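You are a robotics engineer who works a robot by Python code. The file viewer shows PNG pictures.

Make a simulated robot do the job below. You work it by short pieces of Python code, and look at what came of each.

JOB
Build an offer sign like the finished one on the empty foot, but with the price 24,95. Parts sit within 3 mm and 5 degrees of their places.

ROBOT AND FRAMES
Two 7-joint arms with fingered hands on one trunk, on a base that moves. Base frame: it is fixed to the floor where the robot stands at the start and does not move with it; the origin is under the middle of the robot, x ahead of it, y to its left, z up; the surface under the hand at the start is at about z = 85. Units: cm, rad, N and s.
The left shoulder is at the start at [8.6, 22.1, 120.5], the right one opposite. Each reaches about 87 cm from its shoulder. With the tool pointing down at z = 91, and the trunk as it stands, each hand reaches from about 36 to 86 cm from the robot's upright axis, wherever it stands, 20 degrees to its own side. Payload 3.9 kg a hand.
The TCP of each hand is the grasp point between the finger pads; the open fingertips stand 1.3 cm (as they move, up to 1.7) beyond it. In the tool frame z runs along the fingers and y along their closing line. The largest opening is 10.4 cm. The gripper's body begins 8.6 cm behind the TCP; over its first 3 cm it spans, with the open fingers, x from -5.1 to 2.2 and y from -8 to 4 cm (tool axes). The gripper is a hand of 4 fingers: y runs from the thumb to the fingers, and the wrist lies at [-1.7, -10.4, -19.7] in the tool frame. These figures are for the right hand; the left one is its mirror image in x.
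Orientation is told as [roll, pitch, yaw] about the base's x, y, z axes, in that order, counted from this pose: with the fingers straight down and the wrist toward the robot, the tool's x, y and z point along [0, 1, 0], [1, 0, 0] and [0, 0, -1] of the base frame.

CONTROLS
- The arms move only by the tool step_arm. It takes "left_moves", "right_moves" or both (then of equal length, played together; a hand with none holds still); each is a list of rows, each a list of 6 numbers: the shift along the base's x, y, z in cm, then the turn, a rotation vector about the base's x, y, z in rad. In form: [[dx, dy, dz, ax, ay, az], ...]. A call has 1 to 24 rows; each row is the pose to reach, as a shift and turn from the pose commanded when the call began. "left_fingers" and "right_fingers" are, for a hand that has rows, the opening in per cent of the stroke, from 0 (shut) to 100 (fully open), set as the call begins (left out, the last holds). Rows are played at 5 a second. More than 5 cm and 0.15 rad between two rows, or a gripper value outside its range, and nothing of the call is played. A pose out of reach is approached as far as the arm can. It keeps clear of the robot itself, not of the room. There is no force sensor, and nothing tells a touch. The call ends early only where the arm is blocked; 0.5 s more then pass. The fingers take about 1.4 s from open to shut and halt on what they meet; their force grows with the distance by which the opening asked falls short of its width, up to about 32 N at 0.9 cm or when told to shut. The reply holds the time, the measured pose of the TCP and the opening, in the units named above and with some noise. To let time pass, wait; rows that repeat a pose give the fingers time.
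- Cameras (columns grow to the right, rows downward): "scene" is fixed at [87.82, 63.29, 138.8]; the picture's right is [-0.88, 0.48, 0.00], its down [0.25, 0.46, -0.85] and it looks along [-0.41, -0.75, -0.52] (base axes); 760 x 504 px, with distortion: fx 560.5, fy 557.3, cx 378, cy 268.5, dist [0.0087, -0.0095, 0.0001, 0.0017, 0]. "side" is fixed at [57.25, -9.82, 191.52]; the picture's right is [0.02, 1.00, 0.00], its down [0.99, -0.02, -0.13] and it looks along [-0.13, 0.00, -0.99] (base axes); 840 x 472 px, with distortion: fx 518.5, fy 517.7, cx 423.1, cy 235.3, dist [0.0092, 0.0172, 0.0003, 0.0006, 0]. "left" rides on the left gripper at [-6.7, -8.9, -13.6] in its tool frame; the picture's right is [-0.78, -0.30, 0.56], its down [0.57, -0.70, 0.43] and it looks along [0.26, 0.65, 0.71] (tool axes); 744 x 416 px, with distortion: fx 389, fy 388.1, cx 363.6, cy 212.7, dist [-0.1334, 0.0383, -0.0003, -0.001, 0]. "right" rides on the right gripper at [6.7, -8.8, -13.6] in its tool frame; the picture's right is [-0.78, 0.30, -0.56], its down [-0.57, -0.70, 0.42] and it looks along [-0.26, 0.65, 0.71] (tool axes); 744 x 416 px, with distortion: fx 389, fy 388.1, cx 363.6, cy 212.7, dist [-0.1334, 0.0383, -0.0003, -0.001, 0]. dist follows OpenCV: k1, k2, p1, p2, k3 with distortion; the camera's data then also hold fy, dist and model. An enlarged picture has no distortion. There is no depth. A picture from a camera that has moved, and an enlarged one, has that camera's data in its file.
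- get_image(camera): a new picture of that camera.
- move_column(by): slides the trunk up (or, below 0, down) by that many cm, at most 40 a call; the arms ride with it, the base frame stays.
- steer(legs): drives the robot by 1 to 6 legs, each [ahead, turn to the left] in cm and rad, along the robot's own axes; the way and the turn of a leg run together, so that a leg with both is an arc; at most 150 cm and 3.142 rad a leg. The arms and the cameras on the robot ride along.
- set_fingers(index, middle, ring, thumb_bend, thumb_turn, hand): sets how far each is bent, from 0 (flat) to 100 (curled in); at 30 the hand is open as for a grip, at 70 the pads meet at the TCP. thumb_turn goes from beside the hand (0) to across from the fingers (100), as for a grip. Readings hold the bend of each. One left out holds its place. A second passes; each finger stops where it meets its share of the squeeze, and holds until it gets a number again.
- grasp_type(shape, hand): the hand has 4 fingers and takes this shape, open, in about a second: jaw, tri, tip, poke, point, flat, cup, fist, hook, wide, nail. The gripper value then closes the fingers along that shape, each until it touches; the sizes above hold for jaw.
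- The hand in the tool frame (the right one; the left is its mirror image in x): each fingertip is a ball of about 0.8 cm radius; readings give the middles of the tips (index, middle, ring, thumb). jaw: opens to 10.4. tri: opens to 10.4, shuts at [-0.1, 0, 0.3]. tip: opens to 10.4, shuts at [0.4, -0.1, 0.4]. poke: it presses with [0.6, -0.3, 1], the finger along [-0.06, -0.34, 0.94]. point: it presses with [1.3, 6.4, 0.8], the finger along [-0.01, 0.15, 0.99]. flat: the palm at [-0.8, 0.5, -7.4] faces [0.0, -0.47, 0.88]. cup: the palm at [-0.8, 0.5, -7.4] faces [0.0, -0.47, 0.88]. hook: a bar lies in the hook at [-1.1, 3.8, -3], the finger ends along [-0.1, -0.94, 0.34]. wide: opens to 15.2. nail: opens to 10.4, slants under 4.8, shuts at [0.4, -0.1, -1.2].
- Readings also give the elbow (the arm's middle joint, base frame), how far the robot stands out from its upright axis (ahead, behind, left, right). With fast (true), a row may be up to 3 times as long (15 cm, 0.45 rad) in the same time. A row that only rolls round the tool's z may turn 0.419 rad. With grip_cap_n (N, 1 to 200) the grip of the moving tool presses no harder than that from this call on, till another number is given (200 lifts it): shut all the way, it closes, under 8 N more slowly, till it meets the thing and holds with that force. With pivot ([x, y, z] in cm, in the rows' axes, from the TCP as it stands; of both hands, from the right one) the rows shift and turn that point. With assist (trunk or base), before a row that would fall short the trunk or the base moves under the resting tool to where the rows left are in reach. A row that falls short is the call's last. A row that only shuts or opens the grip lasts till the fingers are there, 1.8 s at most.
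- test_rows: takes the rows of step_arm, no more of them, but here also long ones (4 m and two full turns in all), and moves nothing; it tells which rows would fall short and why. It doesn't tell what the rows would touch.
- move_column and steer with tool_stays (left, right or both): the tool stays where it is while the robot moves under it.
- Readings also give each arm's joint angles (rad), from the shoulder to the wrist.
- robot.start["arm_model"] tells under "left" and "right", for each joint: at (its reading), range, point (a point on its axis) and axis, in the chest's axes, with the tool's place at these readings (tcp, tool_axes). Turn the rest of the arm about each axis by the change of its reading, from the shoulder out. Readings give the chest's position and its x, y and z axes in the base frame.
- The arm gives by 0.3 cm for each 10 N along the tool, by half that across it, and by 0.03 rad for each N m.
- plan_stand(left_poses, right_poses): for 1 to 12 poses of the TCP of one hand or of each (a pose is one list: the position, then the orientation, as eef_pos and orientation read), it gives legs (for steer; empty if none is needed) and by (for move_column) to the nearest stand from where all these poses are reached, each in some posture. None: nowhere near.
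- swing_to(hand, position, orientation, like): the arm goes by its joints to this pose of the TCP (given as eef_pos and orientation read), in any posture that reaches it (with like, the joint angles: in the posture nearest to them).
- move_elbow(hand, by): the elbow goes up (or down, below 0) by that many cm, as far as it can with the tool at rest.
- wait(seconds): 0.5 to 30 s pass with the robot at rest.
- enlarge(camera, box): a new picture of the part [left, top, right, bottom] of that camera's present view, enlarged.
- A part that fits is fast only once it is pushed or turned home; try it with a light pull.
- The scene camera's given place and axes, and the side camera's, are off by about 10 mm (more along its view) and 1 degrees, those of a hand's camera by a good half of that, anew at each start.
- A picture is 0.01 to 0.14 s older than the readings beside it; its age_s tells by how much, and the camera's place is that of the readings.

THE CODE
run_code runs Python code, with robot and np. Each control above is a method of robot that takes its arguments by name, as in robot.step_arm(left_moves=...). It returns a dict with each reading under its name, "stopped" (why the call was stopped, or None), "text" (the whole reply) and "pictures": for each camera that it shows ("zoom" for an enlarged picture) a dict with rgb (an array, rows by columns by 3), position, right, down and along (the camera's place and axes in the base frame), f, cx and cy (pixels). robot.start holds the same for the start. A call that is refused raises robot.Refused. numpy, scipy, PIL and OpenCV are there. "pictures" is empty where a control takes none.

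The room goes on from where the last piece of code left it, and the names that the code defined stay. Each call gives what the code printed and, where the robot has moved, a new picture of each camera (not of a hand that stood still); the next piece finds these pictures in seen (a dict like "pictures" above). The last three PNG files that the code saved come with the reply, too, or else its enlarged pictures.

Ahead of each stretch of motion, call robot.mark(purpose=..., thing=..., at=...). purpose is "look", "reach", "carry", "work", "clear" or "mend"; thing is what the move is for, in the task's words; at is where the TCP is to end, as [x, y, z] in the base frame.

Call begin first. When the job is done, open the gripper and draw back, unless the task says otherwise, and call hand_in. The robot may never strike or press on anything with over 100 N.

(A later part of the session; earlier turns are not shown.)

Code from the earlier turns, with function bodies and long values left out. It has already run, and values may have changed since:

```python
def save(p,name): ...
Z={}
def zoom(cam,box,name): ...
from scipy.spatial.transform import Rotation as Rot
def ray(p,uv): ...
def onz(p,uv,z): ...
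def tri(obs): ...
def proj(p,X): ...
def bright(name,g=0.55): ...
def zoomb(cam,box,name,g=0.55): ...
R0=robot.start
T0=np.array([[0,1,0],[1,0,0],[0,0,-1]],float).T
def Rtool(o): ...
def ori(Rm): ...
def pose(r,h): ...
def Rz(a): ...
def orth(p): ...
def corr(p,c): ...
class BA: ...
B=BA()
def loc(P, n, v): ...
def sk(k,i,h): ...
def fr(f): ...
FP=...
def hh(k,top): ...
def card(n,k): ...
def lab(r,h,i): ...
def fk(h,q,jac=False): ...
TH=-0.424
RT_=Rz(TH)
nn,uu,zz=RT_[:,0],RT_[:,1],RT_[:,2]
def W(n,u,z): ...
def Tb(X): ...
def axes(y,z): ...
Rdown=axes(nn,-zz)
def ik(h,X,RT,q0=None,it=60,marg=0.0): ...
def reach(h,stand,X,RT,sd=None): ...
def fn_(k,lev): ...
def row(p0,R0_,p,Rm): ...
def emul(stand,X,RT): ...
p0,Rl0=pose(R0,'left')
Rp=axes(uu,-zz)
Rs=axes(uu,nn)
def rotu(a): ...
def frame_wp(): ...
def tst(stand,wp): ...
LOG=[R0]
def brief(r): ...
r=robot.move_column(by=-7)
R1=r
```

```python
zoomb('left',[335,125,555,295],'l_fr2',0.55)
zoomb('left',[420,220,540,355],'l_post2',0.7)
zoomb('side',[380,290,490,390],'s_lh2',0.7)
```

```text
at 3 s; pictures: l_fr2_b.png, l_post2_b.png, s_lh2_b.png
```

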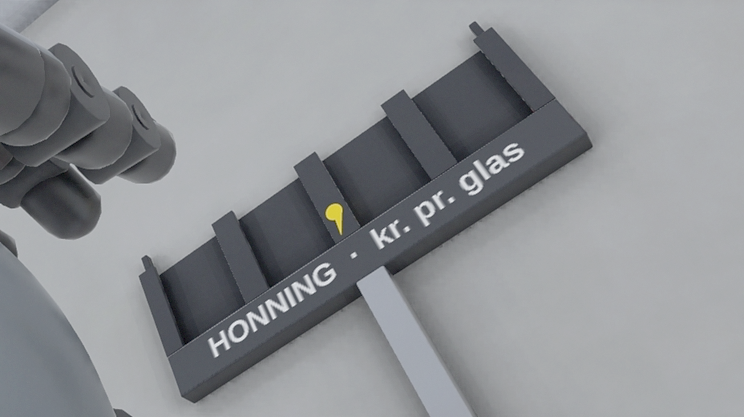

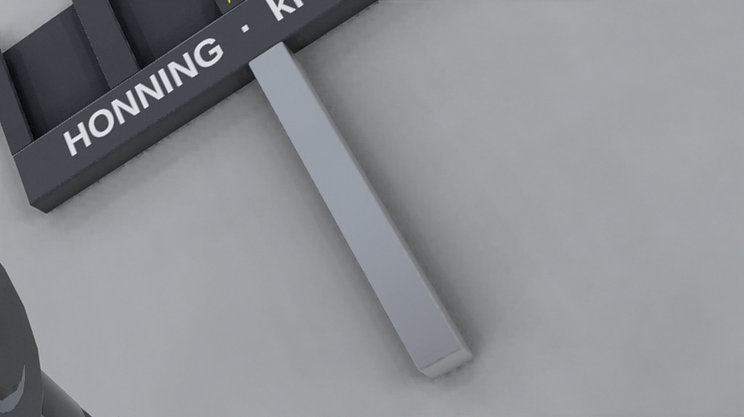

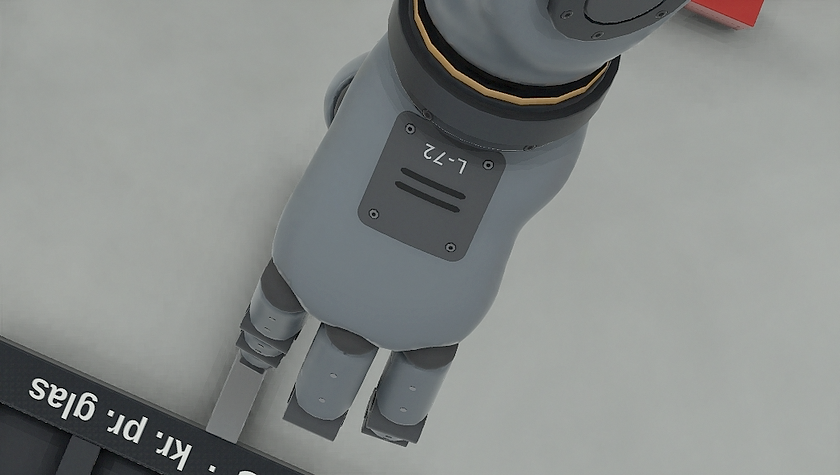

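```python
zoomb('side',[85,105,205,215],'s_rh2',0.7)
zoomb('scene',[275,140,350,250],'c_rack2',0.7)
zoomb('scene',[235,90,355,205],'c_lh2',0.7)
```

```text
at 3 s; pictures: s_rh2_b.png, c_rack2_b.png, c_lh2_b.png
```

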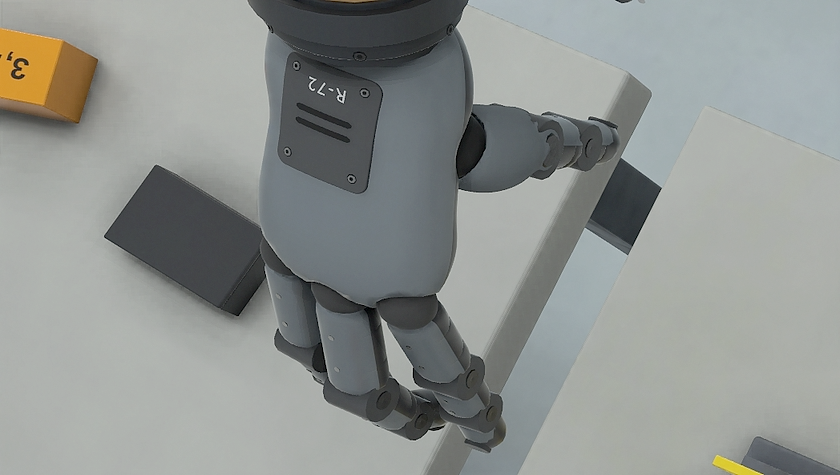

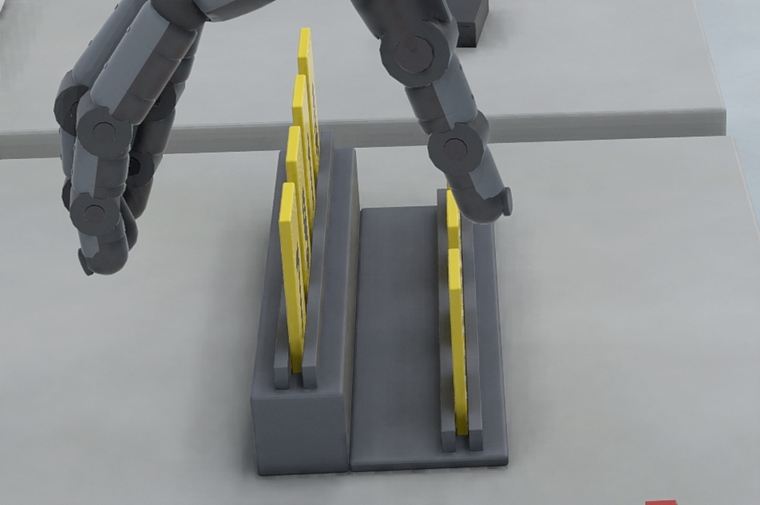

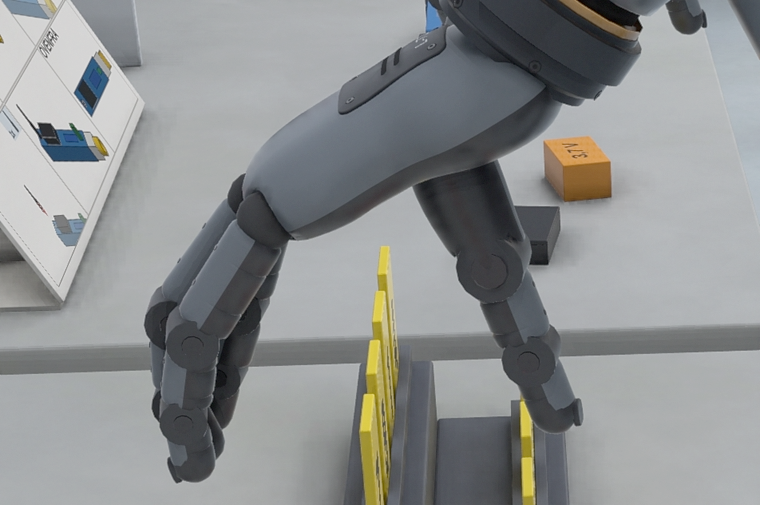

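```python
def stop(name): 
    if name not in B.P: B.par(name,np.zeros(3),.06)
    return name
def sh(fn,name,s): stop(name); return lambda P:fn(P)+s*P[name]
for i in range(1,4):
    B.par('b%d'%i,np.r_[W(60.8,-8.4-5.5*i,96),-.42]);B.par('f%d'%i,np.r_[W(53.8,-8.4-5.5*i,92.5),-.42])
for pic,cam,n,d in [('r_rack2','right','b0',dict(FL=(62,25),BL=(72,18),BR=(202,105),FR=(193,113))),('r_rack2','right','b1',dict(FL=(264,162),BL=(273,155),BR=(384,231),FR=(376,239))),('r_rack2','right','b2',dict(FL=(440,282),BL=(447,274),BR=(544,341),FR=(537,349))),
 ('r_rack3','right','b3',dict(FL=(575,77),BL=(582,69),BR=(662,125),FR=(656,132))),('r_rack3','right','f1',dict(FL=(99,28),BL=(112,20),BR=(235,91),FR=(224,100))),('r_rack3','right','f2',dict(FL=(292,139),BL=(302,131),BR=(407,193),FR=(398,202))),('r_rack3','right','f3',dict(FL=(458,235),BL=(466,226),BR=(558,281),FR=(551,290))),
 ('s_rack2','side','b3',dict(FR=(105,183),BR=(101,192),FL=(186,216),BL=(182,226))),('s_rack2','side','b2',dict(FR=(232,238),BR=(228,248),FL=(313,272),BL=(309,282))),('s_rack2','side','b1',dict(FR=(360,294),BR=(356,303),FL=(442,328),BL=(438,338))),('s_rack2','side','b0',dict(FR=(490,350),BR=(486,359),FL=(572,384),BL=(568,394))),
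 ('s_rack2','side','f3',dict(FR=(202,61),BR=(198,70),FL=(279,94),BL=(275,103))),('s_rack2','side','f2',dict(FR=(323,113),BR=(319,122),FL=(402,147),BL=(398,156))),('s_rack2','side','f1',dict(FR=(446,166),BR=(442,175),FL=(525,200),BL=(521,209))),('s_rack2','side','f0',dict(FR=(570,219),BR=(566,228),FL=(649,253),BL=(645,262))),
 ('c_rack2','scene','b0',dict(BR=(283,183),FR=(294,183),BL=(279,222),FL=(290,222))),('c_rack2','scene','b1',dict(BR=(290,127),FR=(301,126),BL=(286,163),FL=(297,163))),('c_rack2','scene','b2',dict(BR=(296,75),FR=(306,75),BL=(292,108),FL=(303,108))),('c_rack2','scene','b3',dict(BR=(301,28),FR=(311,28),BL=(297,59),FL=(308,59))),('c_rack2','scene','f0',dict(BR=(449,249),FR=(460,249),BL=(450,290),FL=(462,290)))]:
    for k,uv in d.items(): B.add(pic,cam,sh(card(n,k),'R1',-1) if cam=='right' else card(n,k),uv,2,n+k)
for pic,d in [('l_fr2',{'B':(180,392),'B0':(194,403),'B2':(166,357),'C':(138,275),'Ci':(155,266),'r1L':(211,225),'r1R':(233,210),'r0L':(293,166),'r0R':(315,151),'r-1L':(381,105),'r-1R':(403,89),'Di':(474,40),'D':(492,27),'A2':(556,98),'A':(587,134),'A0':(593,146),'JL':(357,283),'JR':(383,265)}),('l_post2',{'JL':(249,62),'JR':(282,42),'PL':(419,369),'PR':(462,347),'PR0':(473,358),'PL0':(431,378)})]:
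    for k,uv in d.items(): B.add(pic,'left',sh(FP[k],'L1',-1),uv,2,k)
for pic,cam,h,d in [('s_rh2','side','right',{0:(296,66),1:(365,93),2:(352,179),3:(287,151)}),('s_lh2','side','left',{1:(410,129),0:(488,165),3:(451,247),2:(374,214)}),('c_lh2','scene','left',{0:(431,45),3:(349,100)})]:
    for i,uv in d.items(): B.add(pic,cam,sh(lab(R1,h,i),h[0].upper()+'1',1),uv,2.5,'lab%d'%i)
def tipf(r,h,i):
    t,Rm=pose(r,h);X=t+Rm@np.array(r[h+'_fingertips'][i]);return lambda P:X
B.add('c_lh2','scene',sh(tipf(R1,'left',3),'L1',1),(553,411),4,'thumb');B.add('c_lh2','scene',sh(tipf(R1,'left',2),'L1',1),(194,461),4,'ring')
B.add('l_fr2','left',sh(tipf(R1,'left',1),'L1',0),(71,208),6,'mid');B.add('l_fr2','left',sh(tipf(R1,'left',0),'L1',0),(143,150),6,'idx')
B.solve();B.show(['scene','side','left','right','zt','fd','cd','hd','sock','L1','R1'])
def showT(names):
    for n in names:
        q=B.P[n]
        print(n,Tb([q[0],q[1],q[2] if len(q)==4 else 0]),'yaw %.3f'%(q[-1]-TH),B.sd[n])
showT(['foot','frame','head']+['%s%d'%(a,i) for a in 'bf' for i in range(4)])
```

```text
rms 0.4702768058424568
   l_head headFL [114. 277.] [-4.814 -1.089]
   l_fr2 B [180. 392.] [2.018 4.782]
scene [-0.011  0.009  0.008  0.99  -0.554 -0.916] +- [0.001 0.001 0.001 0.096 0.124 0.22 ]
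side [ 0.014 -0.002  0.001  0.094 -0.636  0.923] +- [0.002 0.002 0.001 0.124 0.167 0.196]
left [-0.001  0.001 -0.013  0.075  0.322 -0.222] +- [0.003 0.002 0.001 0.095 0.105 0.096]
right [-0.003  0.011  0.01   0.08  -0.414 -0.34 ] +- [0.002 0.002 0.002 0.112 0.137 0.111]
zt 85.14097072154811 +- 0.10684977402662954
fd [10.294  1.087  2.273  7.452 11.442  0.67   5.002  0.628  0.924] +- [0.027 0.031 0.026 0.024 0.034 0.011 0.022 0.014 0.031]
cd [0.235 2.084] +- [0.008 0.01 ]
hd [ 0.599 10.308  4.266] +- [0.011 0.029 0.062]
sock [1.437 0.749 4.552 1.115] +- [0.01  0.011 0.049 0.057]
L1 [0.014 0.041 0.012] +- [0.031 0.045 0.046]
R1 [ 0.032 -0.092  0.026] +- [0.041 0.055 0.048]
foot [58.887 48.02   0.   ] yaw 0.008 [0.101 0.078 0.006]
frame [70.632 14.222  0.   ] yaw -0.004 [0.105 0.057 0.001]
head [46.131 17.483  0.   ] yaw 0.002 [0.078 0.052 0.002]
b0 [60.876 -8.231 96.059] yaw 0.002 [0.083 0.075 0.104 0.007]
b1 [ 60.869 -14.839  96.021] yaw -0.001 [0.087 0.091 0.112 0.012]
b2 [ 60.86  -21.469  96.007] yaw -0.001 [0.087 0.108 0.118 0.013]
b3 [ 60.849 -28.084  95.99 ] yaw 0.001 [0.088 0.126 0.126 0.014]
f0 [53.891 -8.223 92.641] yaw -0.001 [0.079 0.074 0.112 0.008]
f1 [ 53.876 -14.807  92.611] yaw 0.003 [0.086 0.087 0.136 0.013]
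f2 [ 53.868 -21.44   92.545] yaw -0.008 [0.087 0.103 0.15  0.014]
f3 [ 53.861 -28.059  92.541] yaw -0.009 [0.088 0.124 0.168 0.015]
at 3 s; pictures: none, as the robot has not moved
```

```python
CMD={h:pose(R1,h) for h in ['left','right']}
CMD['left']=(W(58.58,15.66,106.25),Rz(-.004)@Rdown);CMD['right']=(W(50.5,-33.63,106.82),Rz(-.004)@Rdown)
def test(left=None,right=None):
    kw={}
    if left: kw['left_moves']=[row(*CMD['left'],X,RT) for X,RT in left]
    if right: kw['right_moves']=[row(*CMD['right'],X,RT) for X,RT in right]
    return robot.test_rows(**kw)['text'].split('\n')[0][:300]
print(test(frame_wp()))
print(test(right=[(W(36,-46,110),Rdown)]))
for stand in [(0,0,0,113),(0,0,0,120),(0,0,0,126),(0,0,-.1,120),(0,0,-.1,126),(0,0,-.2,126)]:
    print(stand,[(round(m,2),round(e,2)) for X in [W(60.85,-28.1,94.7),W(60.85,-28.1,104),W(53.9,-21.4,91.3),W(58.9,55.5,112),W(58.9,40.5,106),W(46.1,17.5,88)] for q,e,m,el in [reach('left',stand,X,Rdown)]])
print(reach('left',(0,0,0,120),W(60.85,-28.1,94.7),Rdown))
```

```text
every row is in reach
right hand would fall short: row 1 (row 1: joint 2 at its end (1 is at the shoulder); short by 1.6 cm and 0.0 rad; another posture of the arm reaches the last pose; with assist the robot looks for a place from which the rows are in reach)
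(0, 0, 0, 113) [(np.float64(0.19), np.float64(0.08)), (np.float64(0.21), np.float64(0.1)), (np.float64(0.58), np.float64(0.0)), (np.float64(0.7), np.float64(0.0)), (np.float64(0.62), np.float64(0.0)), (np.float64(0.15), np.float64(0.04))]
(0, 0, 0, 120) [(np.float64(0.12), np.float64(0.23)), (np.float64(0.2), np.float64(0.07)), (np.float64(0.51), np.float64(0.01)), (np.float64(0.8), np.float64(0.0)), (np.float64(0.58), np.float64(0.0)), (np.float64(0.21), np.float64(0.02))]
(0, 0, 0, 126) [(np.float64(0.07), np.float64(0.98)), (np.float64(0.16), np.float64(0.13)), (np.float64(0.43), np.float64(0.01)), (np.float64(0.89), np.float64(0.0)), (np.float64(0.58), np.float64(0.0)), (np.float64(0.3), np.float64(0.01))]
(0, 0, -0.1, 120) [(np.float64(0.33), np.float64(0.02)), (np.float64(0.42), np.float64(0.01)), (np.float64(0.63), np.float64(0.0)), (np.float64(0.74), np.float64(0.0)), (np.float64(0.55), np.float64(0.0)), (np.float64(0.16), np.float64(0.03))]
(0, 0, -0.1, 126) [(np.float64(0.24), np.float64(0.04)), (np.float64(0.37), np.float64(0.01)), (np.float64(0.58), np.float64(0.0)), (np.float64(0.82), np.float64(0.0)), (np.float64(0.54), np.float64(0.0)), (np.float64(0.25), np.float64(0.01))]
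(0, 0, -0.2, 126) [(np.float64(0.45), np.float64(0.01)), (np.float64(0.56), np.float64(0.01)), (np.float64(0.59), np.float64(0.0)), (np.float64(0.72), np.float64(0.0)), (np.float64(0.5), np.float64(0.0)), (np.float64(0.2), np.float64(0.02))]
(array([ 1.736, -0.283, -1.706,  0.662,  1.253, -1.103,  1.482]), np.float64(0.23408381013511584), np.float64(0.11881556794745757), array([ 31.302,   3.075, 120.03 ]))
at 3 s; pictures: scene, side
```

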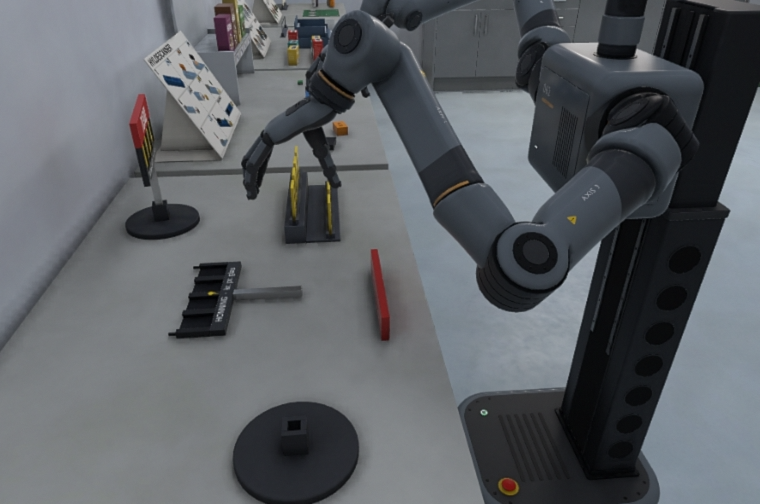

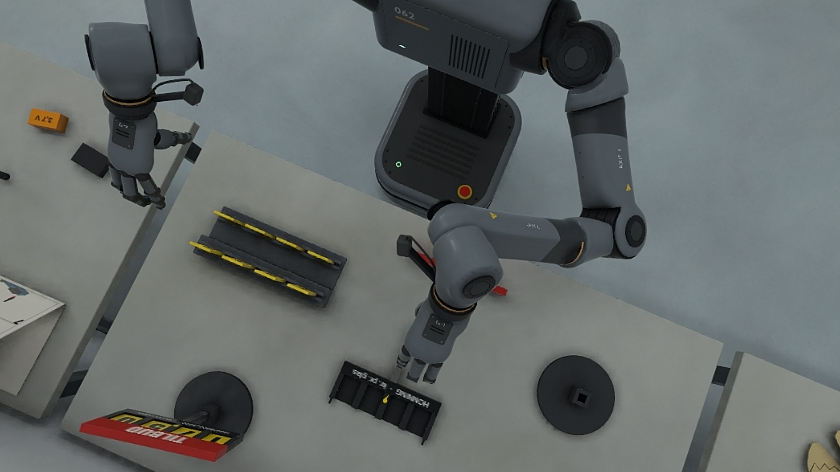

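```python
from scipy.interpolate import PchipInterpolator
def path(h,wps,vmax=4.2,wmax=0.135,nmin=2,n=None,ease=True):
    p,Rm=CMD[h];P=[p]+[np.array(w[0],float) for w in wps];Rs_=[Rm]+[w[1] for w in wps]
    seg=[max(np.linalg.norm(P[i+1]-P[i])/vmax,Rot.from_matrix(Rs_[i+1]@Rs_[i].T).magnitude()/wmax,1e-3) for i in range(len(wps))]
    s=np.r_[0,np.cumsum(seg)]
    PT=Tb(np.array(P));f=PchipInterpolator(s,PT) if len(wps)>1 else (lambda t:PT[0]+np.outer(t/s[-1],PT[1]-PT[0]))
    from scipy.spatial.transform import Slerp
    sl=Slerp(s,Rot.from_matrix(np.array(Rs_)))
    ts=np.linspace(0,s[-1],600);X=f(ts)@RT_.T;RR=sl(np.clip(ts,0,s[-1]))
    ds=np.maximum(np.linalg.norm(np.diff(X,axis=0),axis=1)/vmax,(RR[1:]*RR[:-1].inv()).magnitude()/wmax)+1e-9
    cs=np.r_[0,np.cumsum(ds)]
    N=n or max(nmin,int(np.ceil(cs[-1]+(1.5 if ease else 0))))
    w=np.ones(N)
    if ease and N>=4: w[0]=.55;w[-1]=.3;w[-2]=.7
    elif ease and N>=2: w[-1]=.6
    tt=np.interp(np.cumsum(w)/w.sum()*cs[-1],cs,ts);tt[-1]=s[-1]
    return list(zip(f(tt)@RT_.T,sl(np.clip(tt,0,s[-1])).as_matrix()))
def play(left=None,right=None,quiet=False,**kw):
    if left and right:
        N=max(len(left),len(right));left=left+[left[-1]]*(N-len(left));right=right+[right[-1]]*(N-len(right))
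    N=len(left or right)
    for i in range(0,N,24):
        a=dict(kw)
        if left: a['left_moves']=[row(*CMD['left'],*w) for w in left[i:i+24]]
        if right: a['right_moves']=[row(*CMD['right'],*w) for w in right[i:i+24]]
        r=robot.step_arm(**a)
        if r['stopped']:
            print('STOPPED',r['text']);brief(r);return r
        if left: CMD['left']=left[i:i+24][-1]
        if right: CMD['right']=right[i:i+24][-1]
    if quiet: LOG.append(r)
    else:
        brief(r);p,Rm=pose(r,'left');print(' meas-cmd',Tb(p-CMD['left'][0]),Tb(Rot.from_matrix(Rm@CMD['left'][1].T).as_rotvec()),'tips',r['left_fingertips'],'bend',r['left_bend'])
    extra=[k for k in r if k not in R1]
    if extra: print({k:r[k] for k in extra})
    return r
def mark(p,t,X): robot.mark(purpose=p,thing=t,at=[round(float(v),2) for v in X])
mark('reach','sign frame',W(68.1,14.22,86.8))
r=robot.grasp_type(shape='tri',hand='left');print(r['left_fingertips'],r['left_bend'])
Rp=Rz(-.004)@axes(uu,-zz)
pa=path('left',[(W(67.5,14.4,96),Rz(-.25)@Rp),(W(68.1,14.22,91),Rp)])
print(len(pa),test(pa))
r=play(pa,left_fingers=36);R2=r
```

```text
[[-1.19, 5.9, 0.26], [1.09, 5.97, 0.45], [3.03, -0.79, -4.8], [0.04, -5.96, 0.13]] [30.0, 30.0, 92.0, 30.0, 98.0]
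14 every row is in reach
t=7.7 stopped=None
 left table-frame [68.138 14.354 90.79 ] ori [-0.002  0.     1.569] gap 3.77
 right table-frame [ 50.412 -33.562 106.77 ] ori [ 0.     0.    -0.003] gap 10.34
 q [1.477, 0.492, -1.417, 1.091, 1.199, -1.911, 2.41] elbow [ 37.946  24.973 112.96 ] chest [-0.01, -0.04, 112.82] base [-0.13, 0.03, -0.428]
 meas-cmd [ 0.038  0.134 -0.21 ] [-0.001 -0.001  0.002] tips [[-0.91, 2.71, 0.43], [1.16, 2.64, 0.45], [2.95, -0.76, -5.44], [-0.05, -2.77, 0.29]] bend [55.0, 55.0, 95.0, 56.0, 100.0]
{"left joints allow a turn about the tool's z of": [3.491, -0.349]}
at 8 s; pictures: scene, left, side
```

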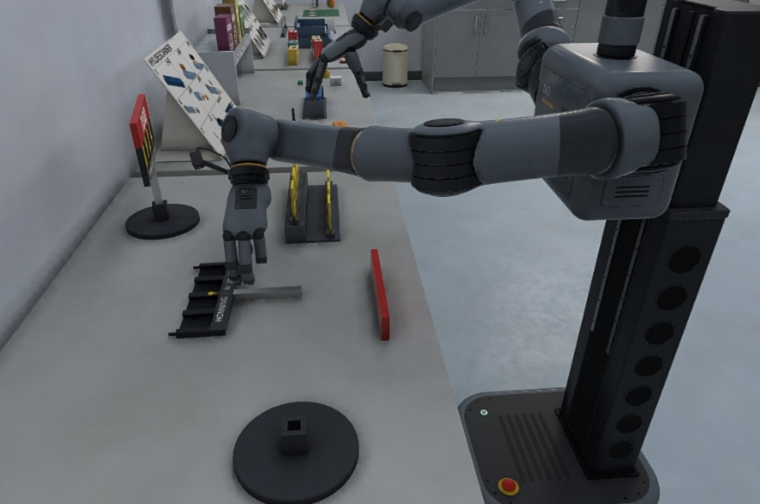

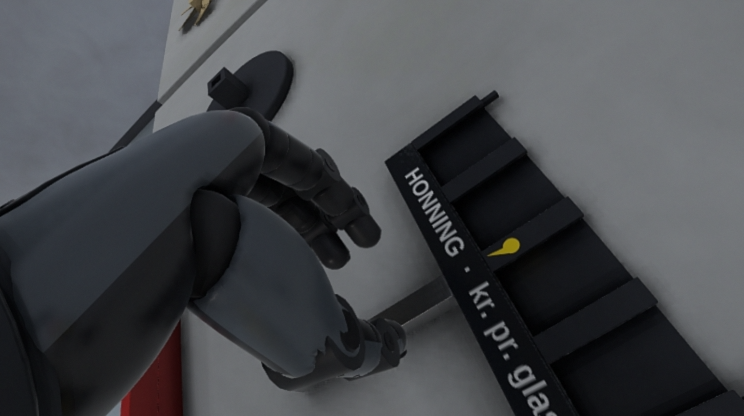

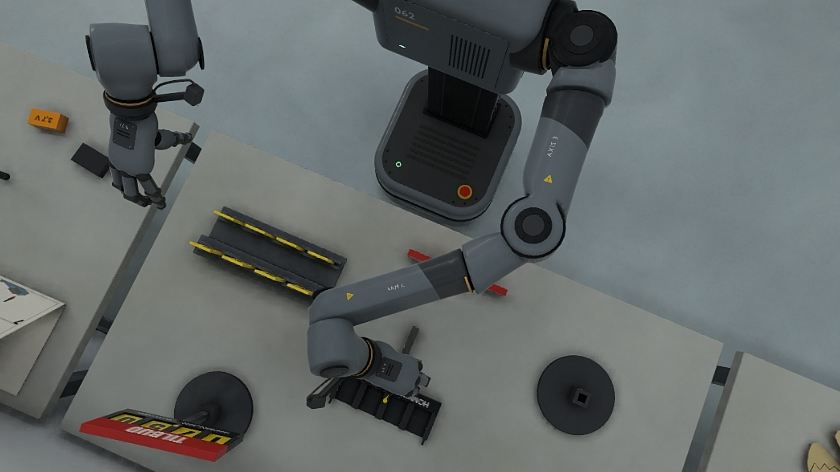

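```python
zoomb('left',[370,80,700,330],'l_fr3',0.5)
zoomb('left',[300,170,520,400],'l_post3',0.5)
zoomb('scene',[200,170,310,310],'c_lh3',0.6)
```

```text
at 8 s; pictures: l_fr3_b.png, l_post3_b.png, c_lh3_b.png
```

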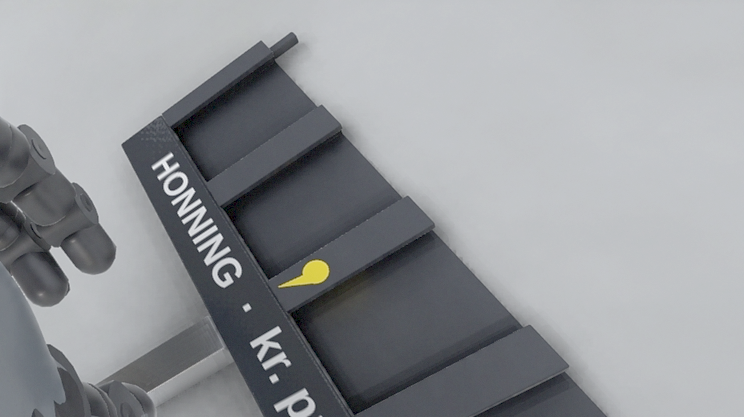

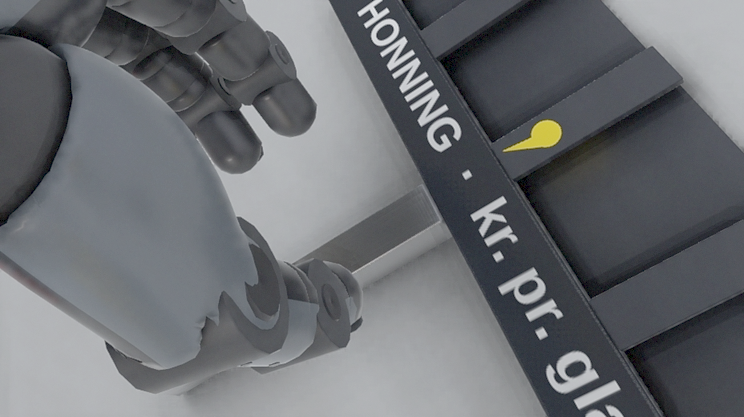

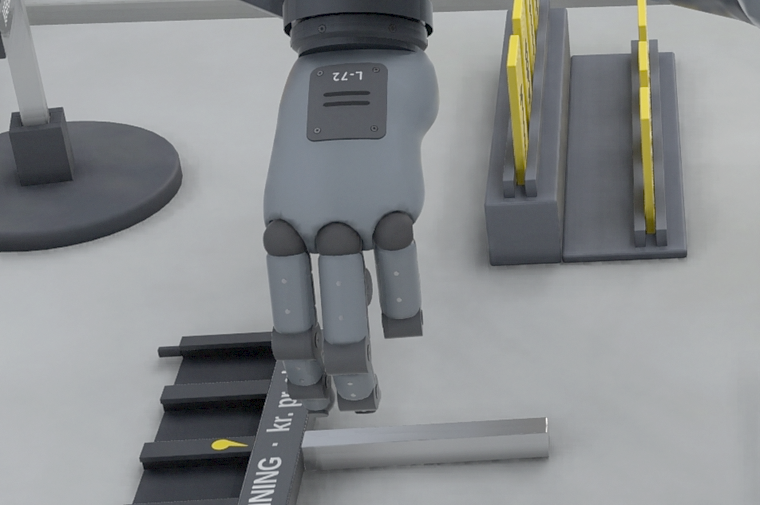

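```python
zoomb('left',[190,40,310,125],'l_foot3',0.5)
zoomb('side',[350,335,450,410],'s_lh3',0.7)
```

```text
at 8 s; pictures: l_foot3_b.png, s_lh3_b.png
```

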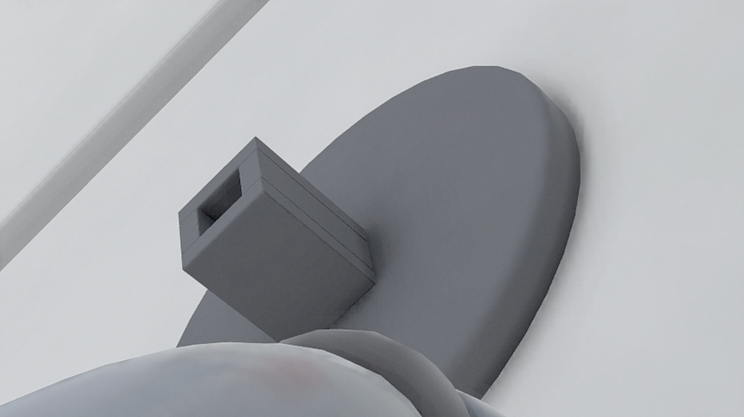

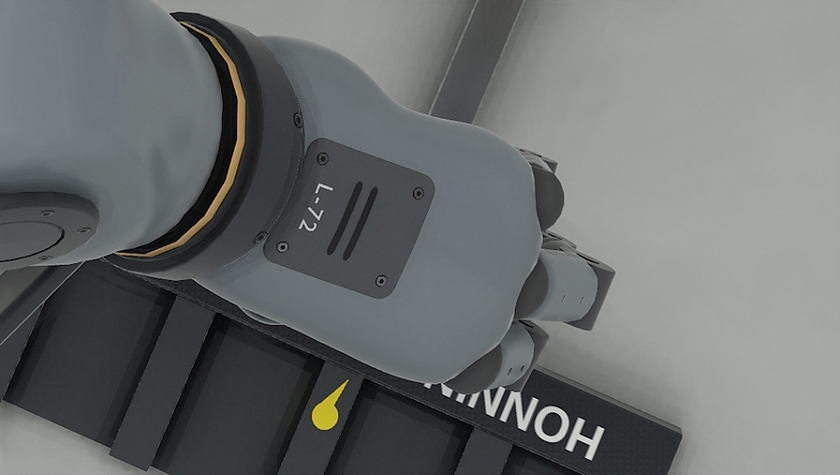

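```python
# the bar lies ~0.1 higher than a flat frame would: give the frame its own height offset
B.par('fz',[0.05],.1)
for k in list(FP): pass
_loc=loc
def loc(P,n,v):
    q=P[n];z=P['zt']+(P['fz'][0] if n=='frame' else 0);return np.array([q[0],q[1],z])+Rz(q[2])@np.array(v,float)
for pic,d in [('l_fr3',{'B':(122,146),'B2':(162,114),'C':(262,39),'Ci':(274,53),'r1L':(323,105),'r1R':(343,128),'r0L':(408,195),'r0R':(436,227),'r-1L':(531,324),'r-1R':(570,367)})]:
    for k,uv in d.items(): B.add(pic,'left',sh(FP[k],'L2',-1),uv,2,k)
for k,uv in dict(BL=(255,137),BR=(261,178),FR=(182,268),FL=(178,213)).items(): B.add('l_foot3','left',sh(sk(k,0,2),'L2',-1),uv,2.5,'sock'+k)
for k,uv in dict(BL=(239,165),BR=(242,196),FR=(199,237),FL=(197,209)).items(): B.add('l_foot3','left',sh(sk(k,1,2),'L2',-1),uv,2.5,'socki'+k)
B.add('l_foot3','left',sh(sk('BR',0,3),'L2',-1),(376,283),2.5,'sockb')
for pic,cam,h,d in [('s_lh3','side','left',{1:(283,247),0:(322,159),3:(418,193),2:(381,281)}),('c_lh3','scene','left',{0:(375,70),1:(320,73),2:(317,130),3:(374,128)})]:
    for i,uv in d.items(): B.add(pic,cam,sh(lab(R2,h,i),'L2',1),uv,2,'lab%d'%i)
B.add('l_post3','left',tipf(R2,'left',1),(236,147),5,'mid');B.add('l_post3','left',tipf(R2,'left',0),(290,110),5,'idx')
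B.solve();B.show(['scene','side','left','right','zt','fz','fd','sock','L1','L2','lab'])
showT(['foot','frame','head'])
print(proj(corr(Z['l_post3'],B.P['left']),[tipf(R2,'left',i)(B.P) for i in (0,1,3)]))
```

```text
rms 0.5048147763971947
   l_head headFL [114. 277.] [-5.596 -0.958]
   l_fr2 B [180. 392.] [1.949 4.797]
   l_foot3 sockBR [261. 178.] [ 2.535 11.8  ]
scene [-0.012  0.008  0.009  1.044 -0.577 -0.976] +- [0.001 0.001 0.001 0.085 0.11  0.128]
side [ 0.013 -0.002  0.     0.106 -0.691  0.873] +- [0.001 0.001 0.001 0.098 0.114 0.125]
left [-0.003  0.004 -0.013 -0.072  0.221 -0.143] +- [0.001 0.001 0.001 0.063 0.062 0.07 ]
right [-0.002  0.01   0.011  0.094 -0.343 -0.301] +- [0.002 0.002 0.002 0.093 0.128 0.104]
zt 84.95260286686911 +- 0.09971549331322055
fz [0.145] +- [0.064]
fd [10.302  1.067  2.278  7.461 11.445  0.671  4.993  0.635  0.932] +- [0.019 0.03  0.025 0.019 0.027 0.011 0.017 0.012 0.031]
sock [1.436 0.752 4.706 1.252] +- [0.009 0.01  0.068 0.073]
L1 [0.006 0.015 0.005] +- [0.029 0.038 0.042]
L2 [-0.034 -0.013  0.002] +- [0.048 0.045 0.042]
lab [[ -2.66   -2.753 -13.007]
 [ -0.222  -2.808 -12.893]
 [ -0.24   -0.143 -11.398]
 [ -2.67   -0.132 -11.428]] +- [[0.045 0.055 0.091]
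 [0.044 0.057 0.109]
 [0.043 0.055 0.097]
 [0.045 0.054 0.089]]
foot [58.889 48.048  0.   ] yaw 0.010 [0.049 0.052 0.006]
frame [70.665 14.218  0.   ] yaw -0.003 [0.05  0.04  0.001]
head [46.139 17.478  0.   ] yaw 0.001 [0.052 0.043 0.002]
[[288.224 109.564]
 [234.458 150.087]
 [324.575 298.318]]
at 8 s; pictures: none, as the robot has not moved
```

```python
r=play(path('left',[(W(68.25,14.14,86.52),Rp)],vmax=1.8));R3=r
zoomb('scene',[205,255,310,325],'c_g1',0.6)
zoomb('left',[300,170,520,400],'l_g1',0.5)
```

```text
t=8.9 stopped=None
 left table-frame [68.169 14.236 86.33 ] ori [-0.002  0.     1.569] gap 3.77
 right table-frame [ 50.411 -33.584 106.78 ] ori [-0.    -0.002 -0.003] gap 10.34
 q [1.417, 0.44, -1.44, 1.028, 1.159, -1.847, 2.416] elbow [ 38.178  23.706 110.77 ] chest [-0.03, -0.05, 112.82] base [-0.13, 0.03, -0.428]
 meas-cmd [-0.081  0.096 -0.19 ] [-0.001 -0.001  0.002] tips [[-0.91, 2.71, 0.43], [1.16, 2.64, 0.45], [2.95, -0.76, -5.44], [-0.05, -2.77, 0.29]] bend [55.0, 55.0, 95.0, 56.0, 100.0]
{"left joints allow a turn about the tool's z of": [3.316, -0.349]}
at 9 s; pictures: scene, left, side, c_g1_b.png, l_g1_b.png
```

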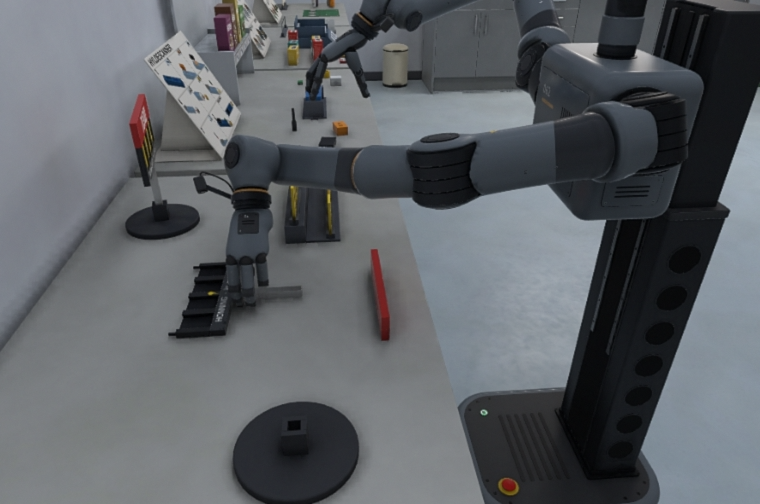

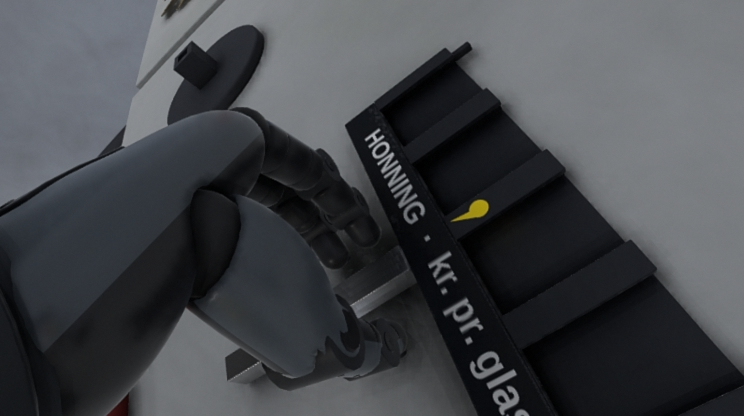

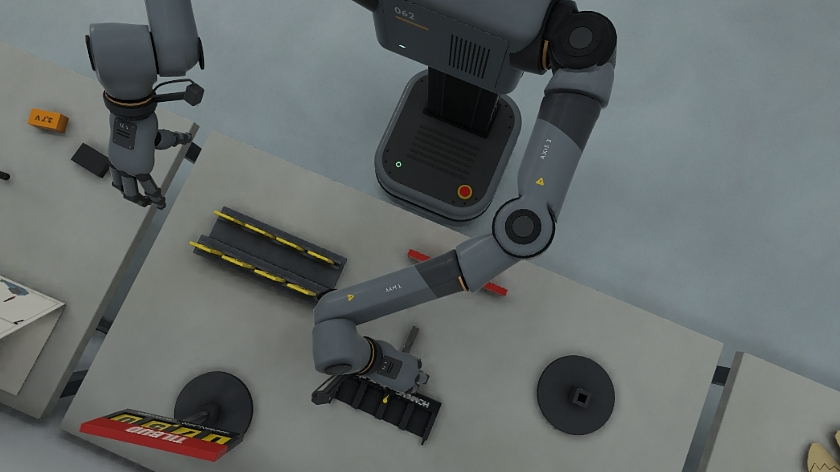

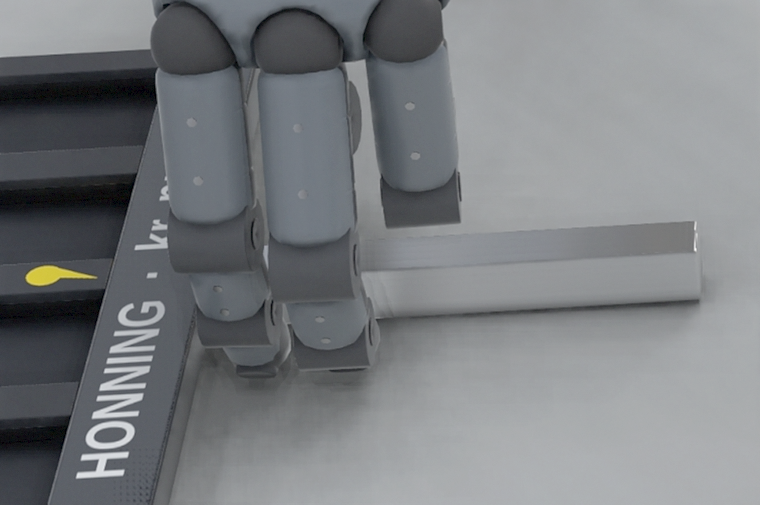

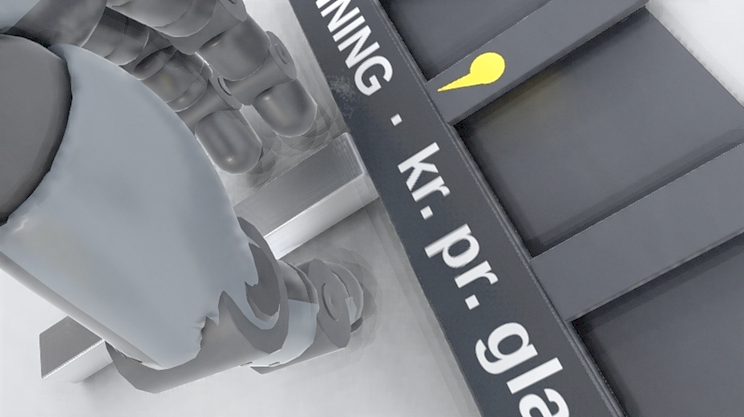

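```python
r=play([CMD['left']],left_fingers=0,grip_cap_n=28);R4=r
print(r['text'])
zoomb('left',[300,170,520,400],'l_g2',0.5)
```

```text
t=10.8 stopped=None
 left table-frame [68.156 14.241 86.31 ] ori [-0.002  0.     1.569] gap 0.82
 right table-frame [ 50.403 -33.566 106.78 ] ori [-0.    -0.002 -0.003] gap 10.34
 q [1.417, 0.44, -1.442, 1.028, 1.159, -1.847, 2.416] elbow [ 38.178  23.706 110.77 ] chest [-0.02, -0.03, 112.82] base [-0.13, 0.03, -0.428]
 meas-cmd [-0.094  0.101 -0.21 ] [-0.001 -0.001  0.002] tips [[-0.74, 1.12, 0.26], [1.1, 1.13, 0.42], [3.0, -0.69, -5.81], [0.04, -1.24, 0.27]] bend [68.0, 68.0, 98.0, 65.0, 100.0]
{"left joints allow a turn about the tool's z of": [3.316, -0.349]}
time_s: 10.8
left_eef_pos: [67.98, -15.06, 86.31]
left_orientation: [-0.001, 0.001, 1.145]
left_finger_gap: 0.82
left_shape: tri
left_bend: [68.0, 68.0, 98.0, 65.0, 100.0]
left_fingertips: [[-0.74, 1.12, 0.26], [1.1, 1.13, 0.42], [3.0, -0.69, -5.81], [0.04, -1.24, 0.27]]
left_joint angles: [1.417, 0.44, -1.442, 1.028, 1.159, -1.847, 2.416]
left_elbow: [44.55, 5.9, 110.77]
right_eef_pos: [32.13, -51.33, 106.78]
right_orientation: [0.0, -0.002, -0.427]
right_finger_gap: 10.34
right_shape: jaw
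right_bend: [30.0, 30.0, 30.0, 30.0, 98.0]
right_fingertips: [[1.26, 5.9, 0.27], [-1.13, 5.96, 0.34], [-3.51, 5.97, -0.01], [0.03, -6.05, 0.08]]
right_joint angles: [0.469, 2.18, -0.304, 2.285, 1.714, -0.845, 0.764]
right_elbow: [-12.99, -45.33, 129.22]
left joints allow a turn about the tool's z of: [3.316, -0.349]
trunk travel left (down, up): [-58.0, 36.0]
robot x, y, heading: [-0.13, 0.03, -0.428]
stands out: [76.6, 24.4, 31.4, 54.4]
chest position: [-0.02, -0.03, 112.82]
chest axes: [[0.9099, -0.4148, -0.0002], [0.4148, 0.9099, 0.0001], [0.0002, -0.0002, 1.0]]
at 11 s; pictures: scene, left, side, l_g2_b.png
```

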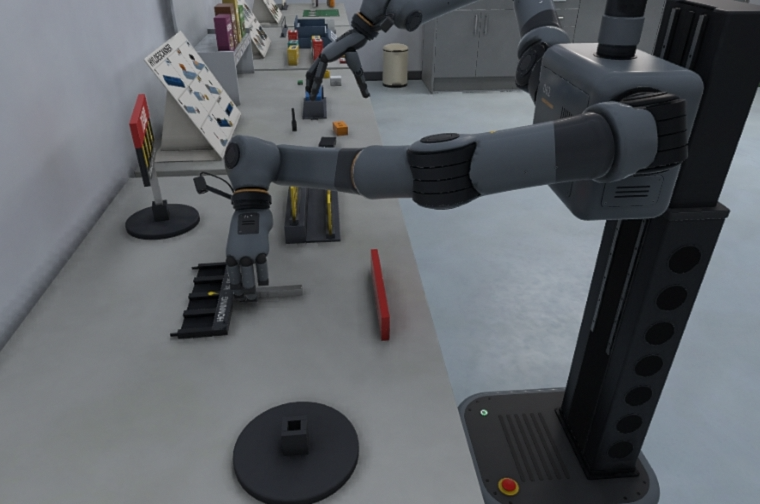

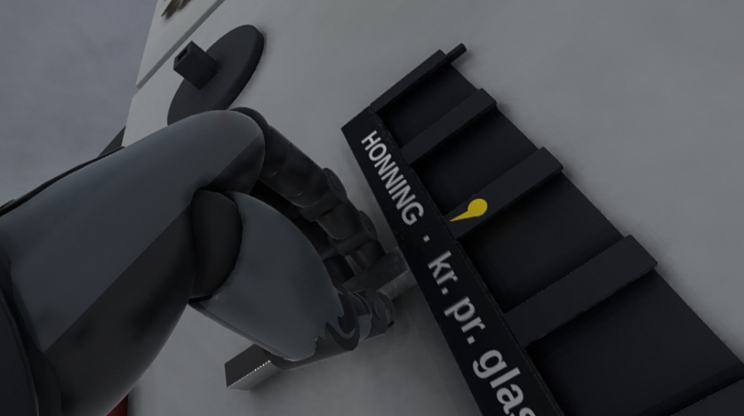

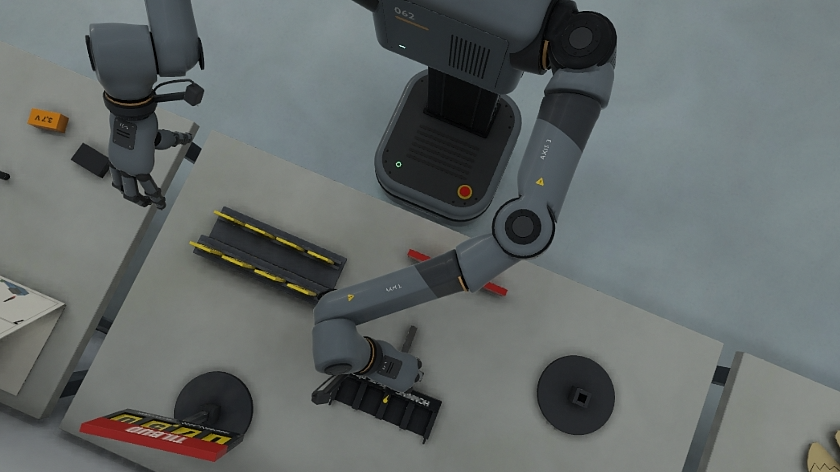

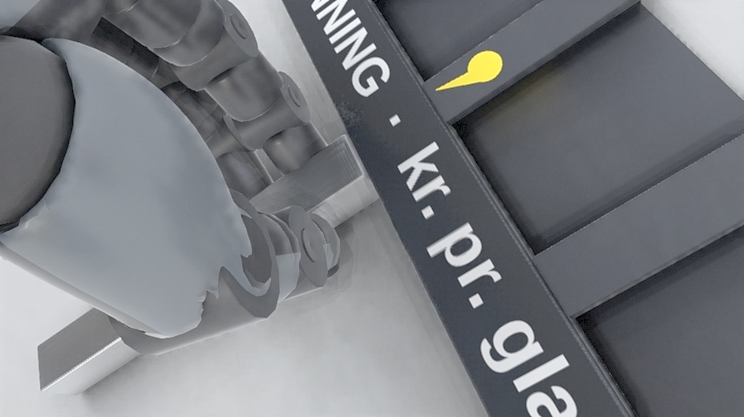

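```python
mark('carry','sign frame',W(58.5,48.05,95.2))
r=play(path('left',[(W(68.0,14.6,93),Rp)],vmax=2.2));R5=r
```

```text
t=12.4 stopped=None
 left table-frame [67.993 14.65  92.98 ] ori [-0.003  0.002  1.568] gap 0.79
 right table-frame [ 50.425 -33.567 106.75 ] ori [-0.    -0.002 -0.003] gap 10.34
 q [1.541, 0.524, -1.471, 1.114, 1.278, -1.902, 2.412] elbow [ 38.287  25.434 115.28 ] chest [0.02, -0.09, 112.92] base [-0.12, 0.03, -0.428]
 meas-cmd [-0.007  0.05  -0.02 ] [-0.003 -0.001  0.001] tips [[-0.74, 1.12, 0.26], [1.12, 1.13, 0.35], [2.97, -0.47, -6.35], [0.04, -1.24, 0.27]] bend [68.0, 68.0, 100.0, 65.0, 100.0]
{"left joints allow a turn about the tool's z of": [3.491, -0.349]}
at 12 s; pictures: scene, left, side
```

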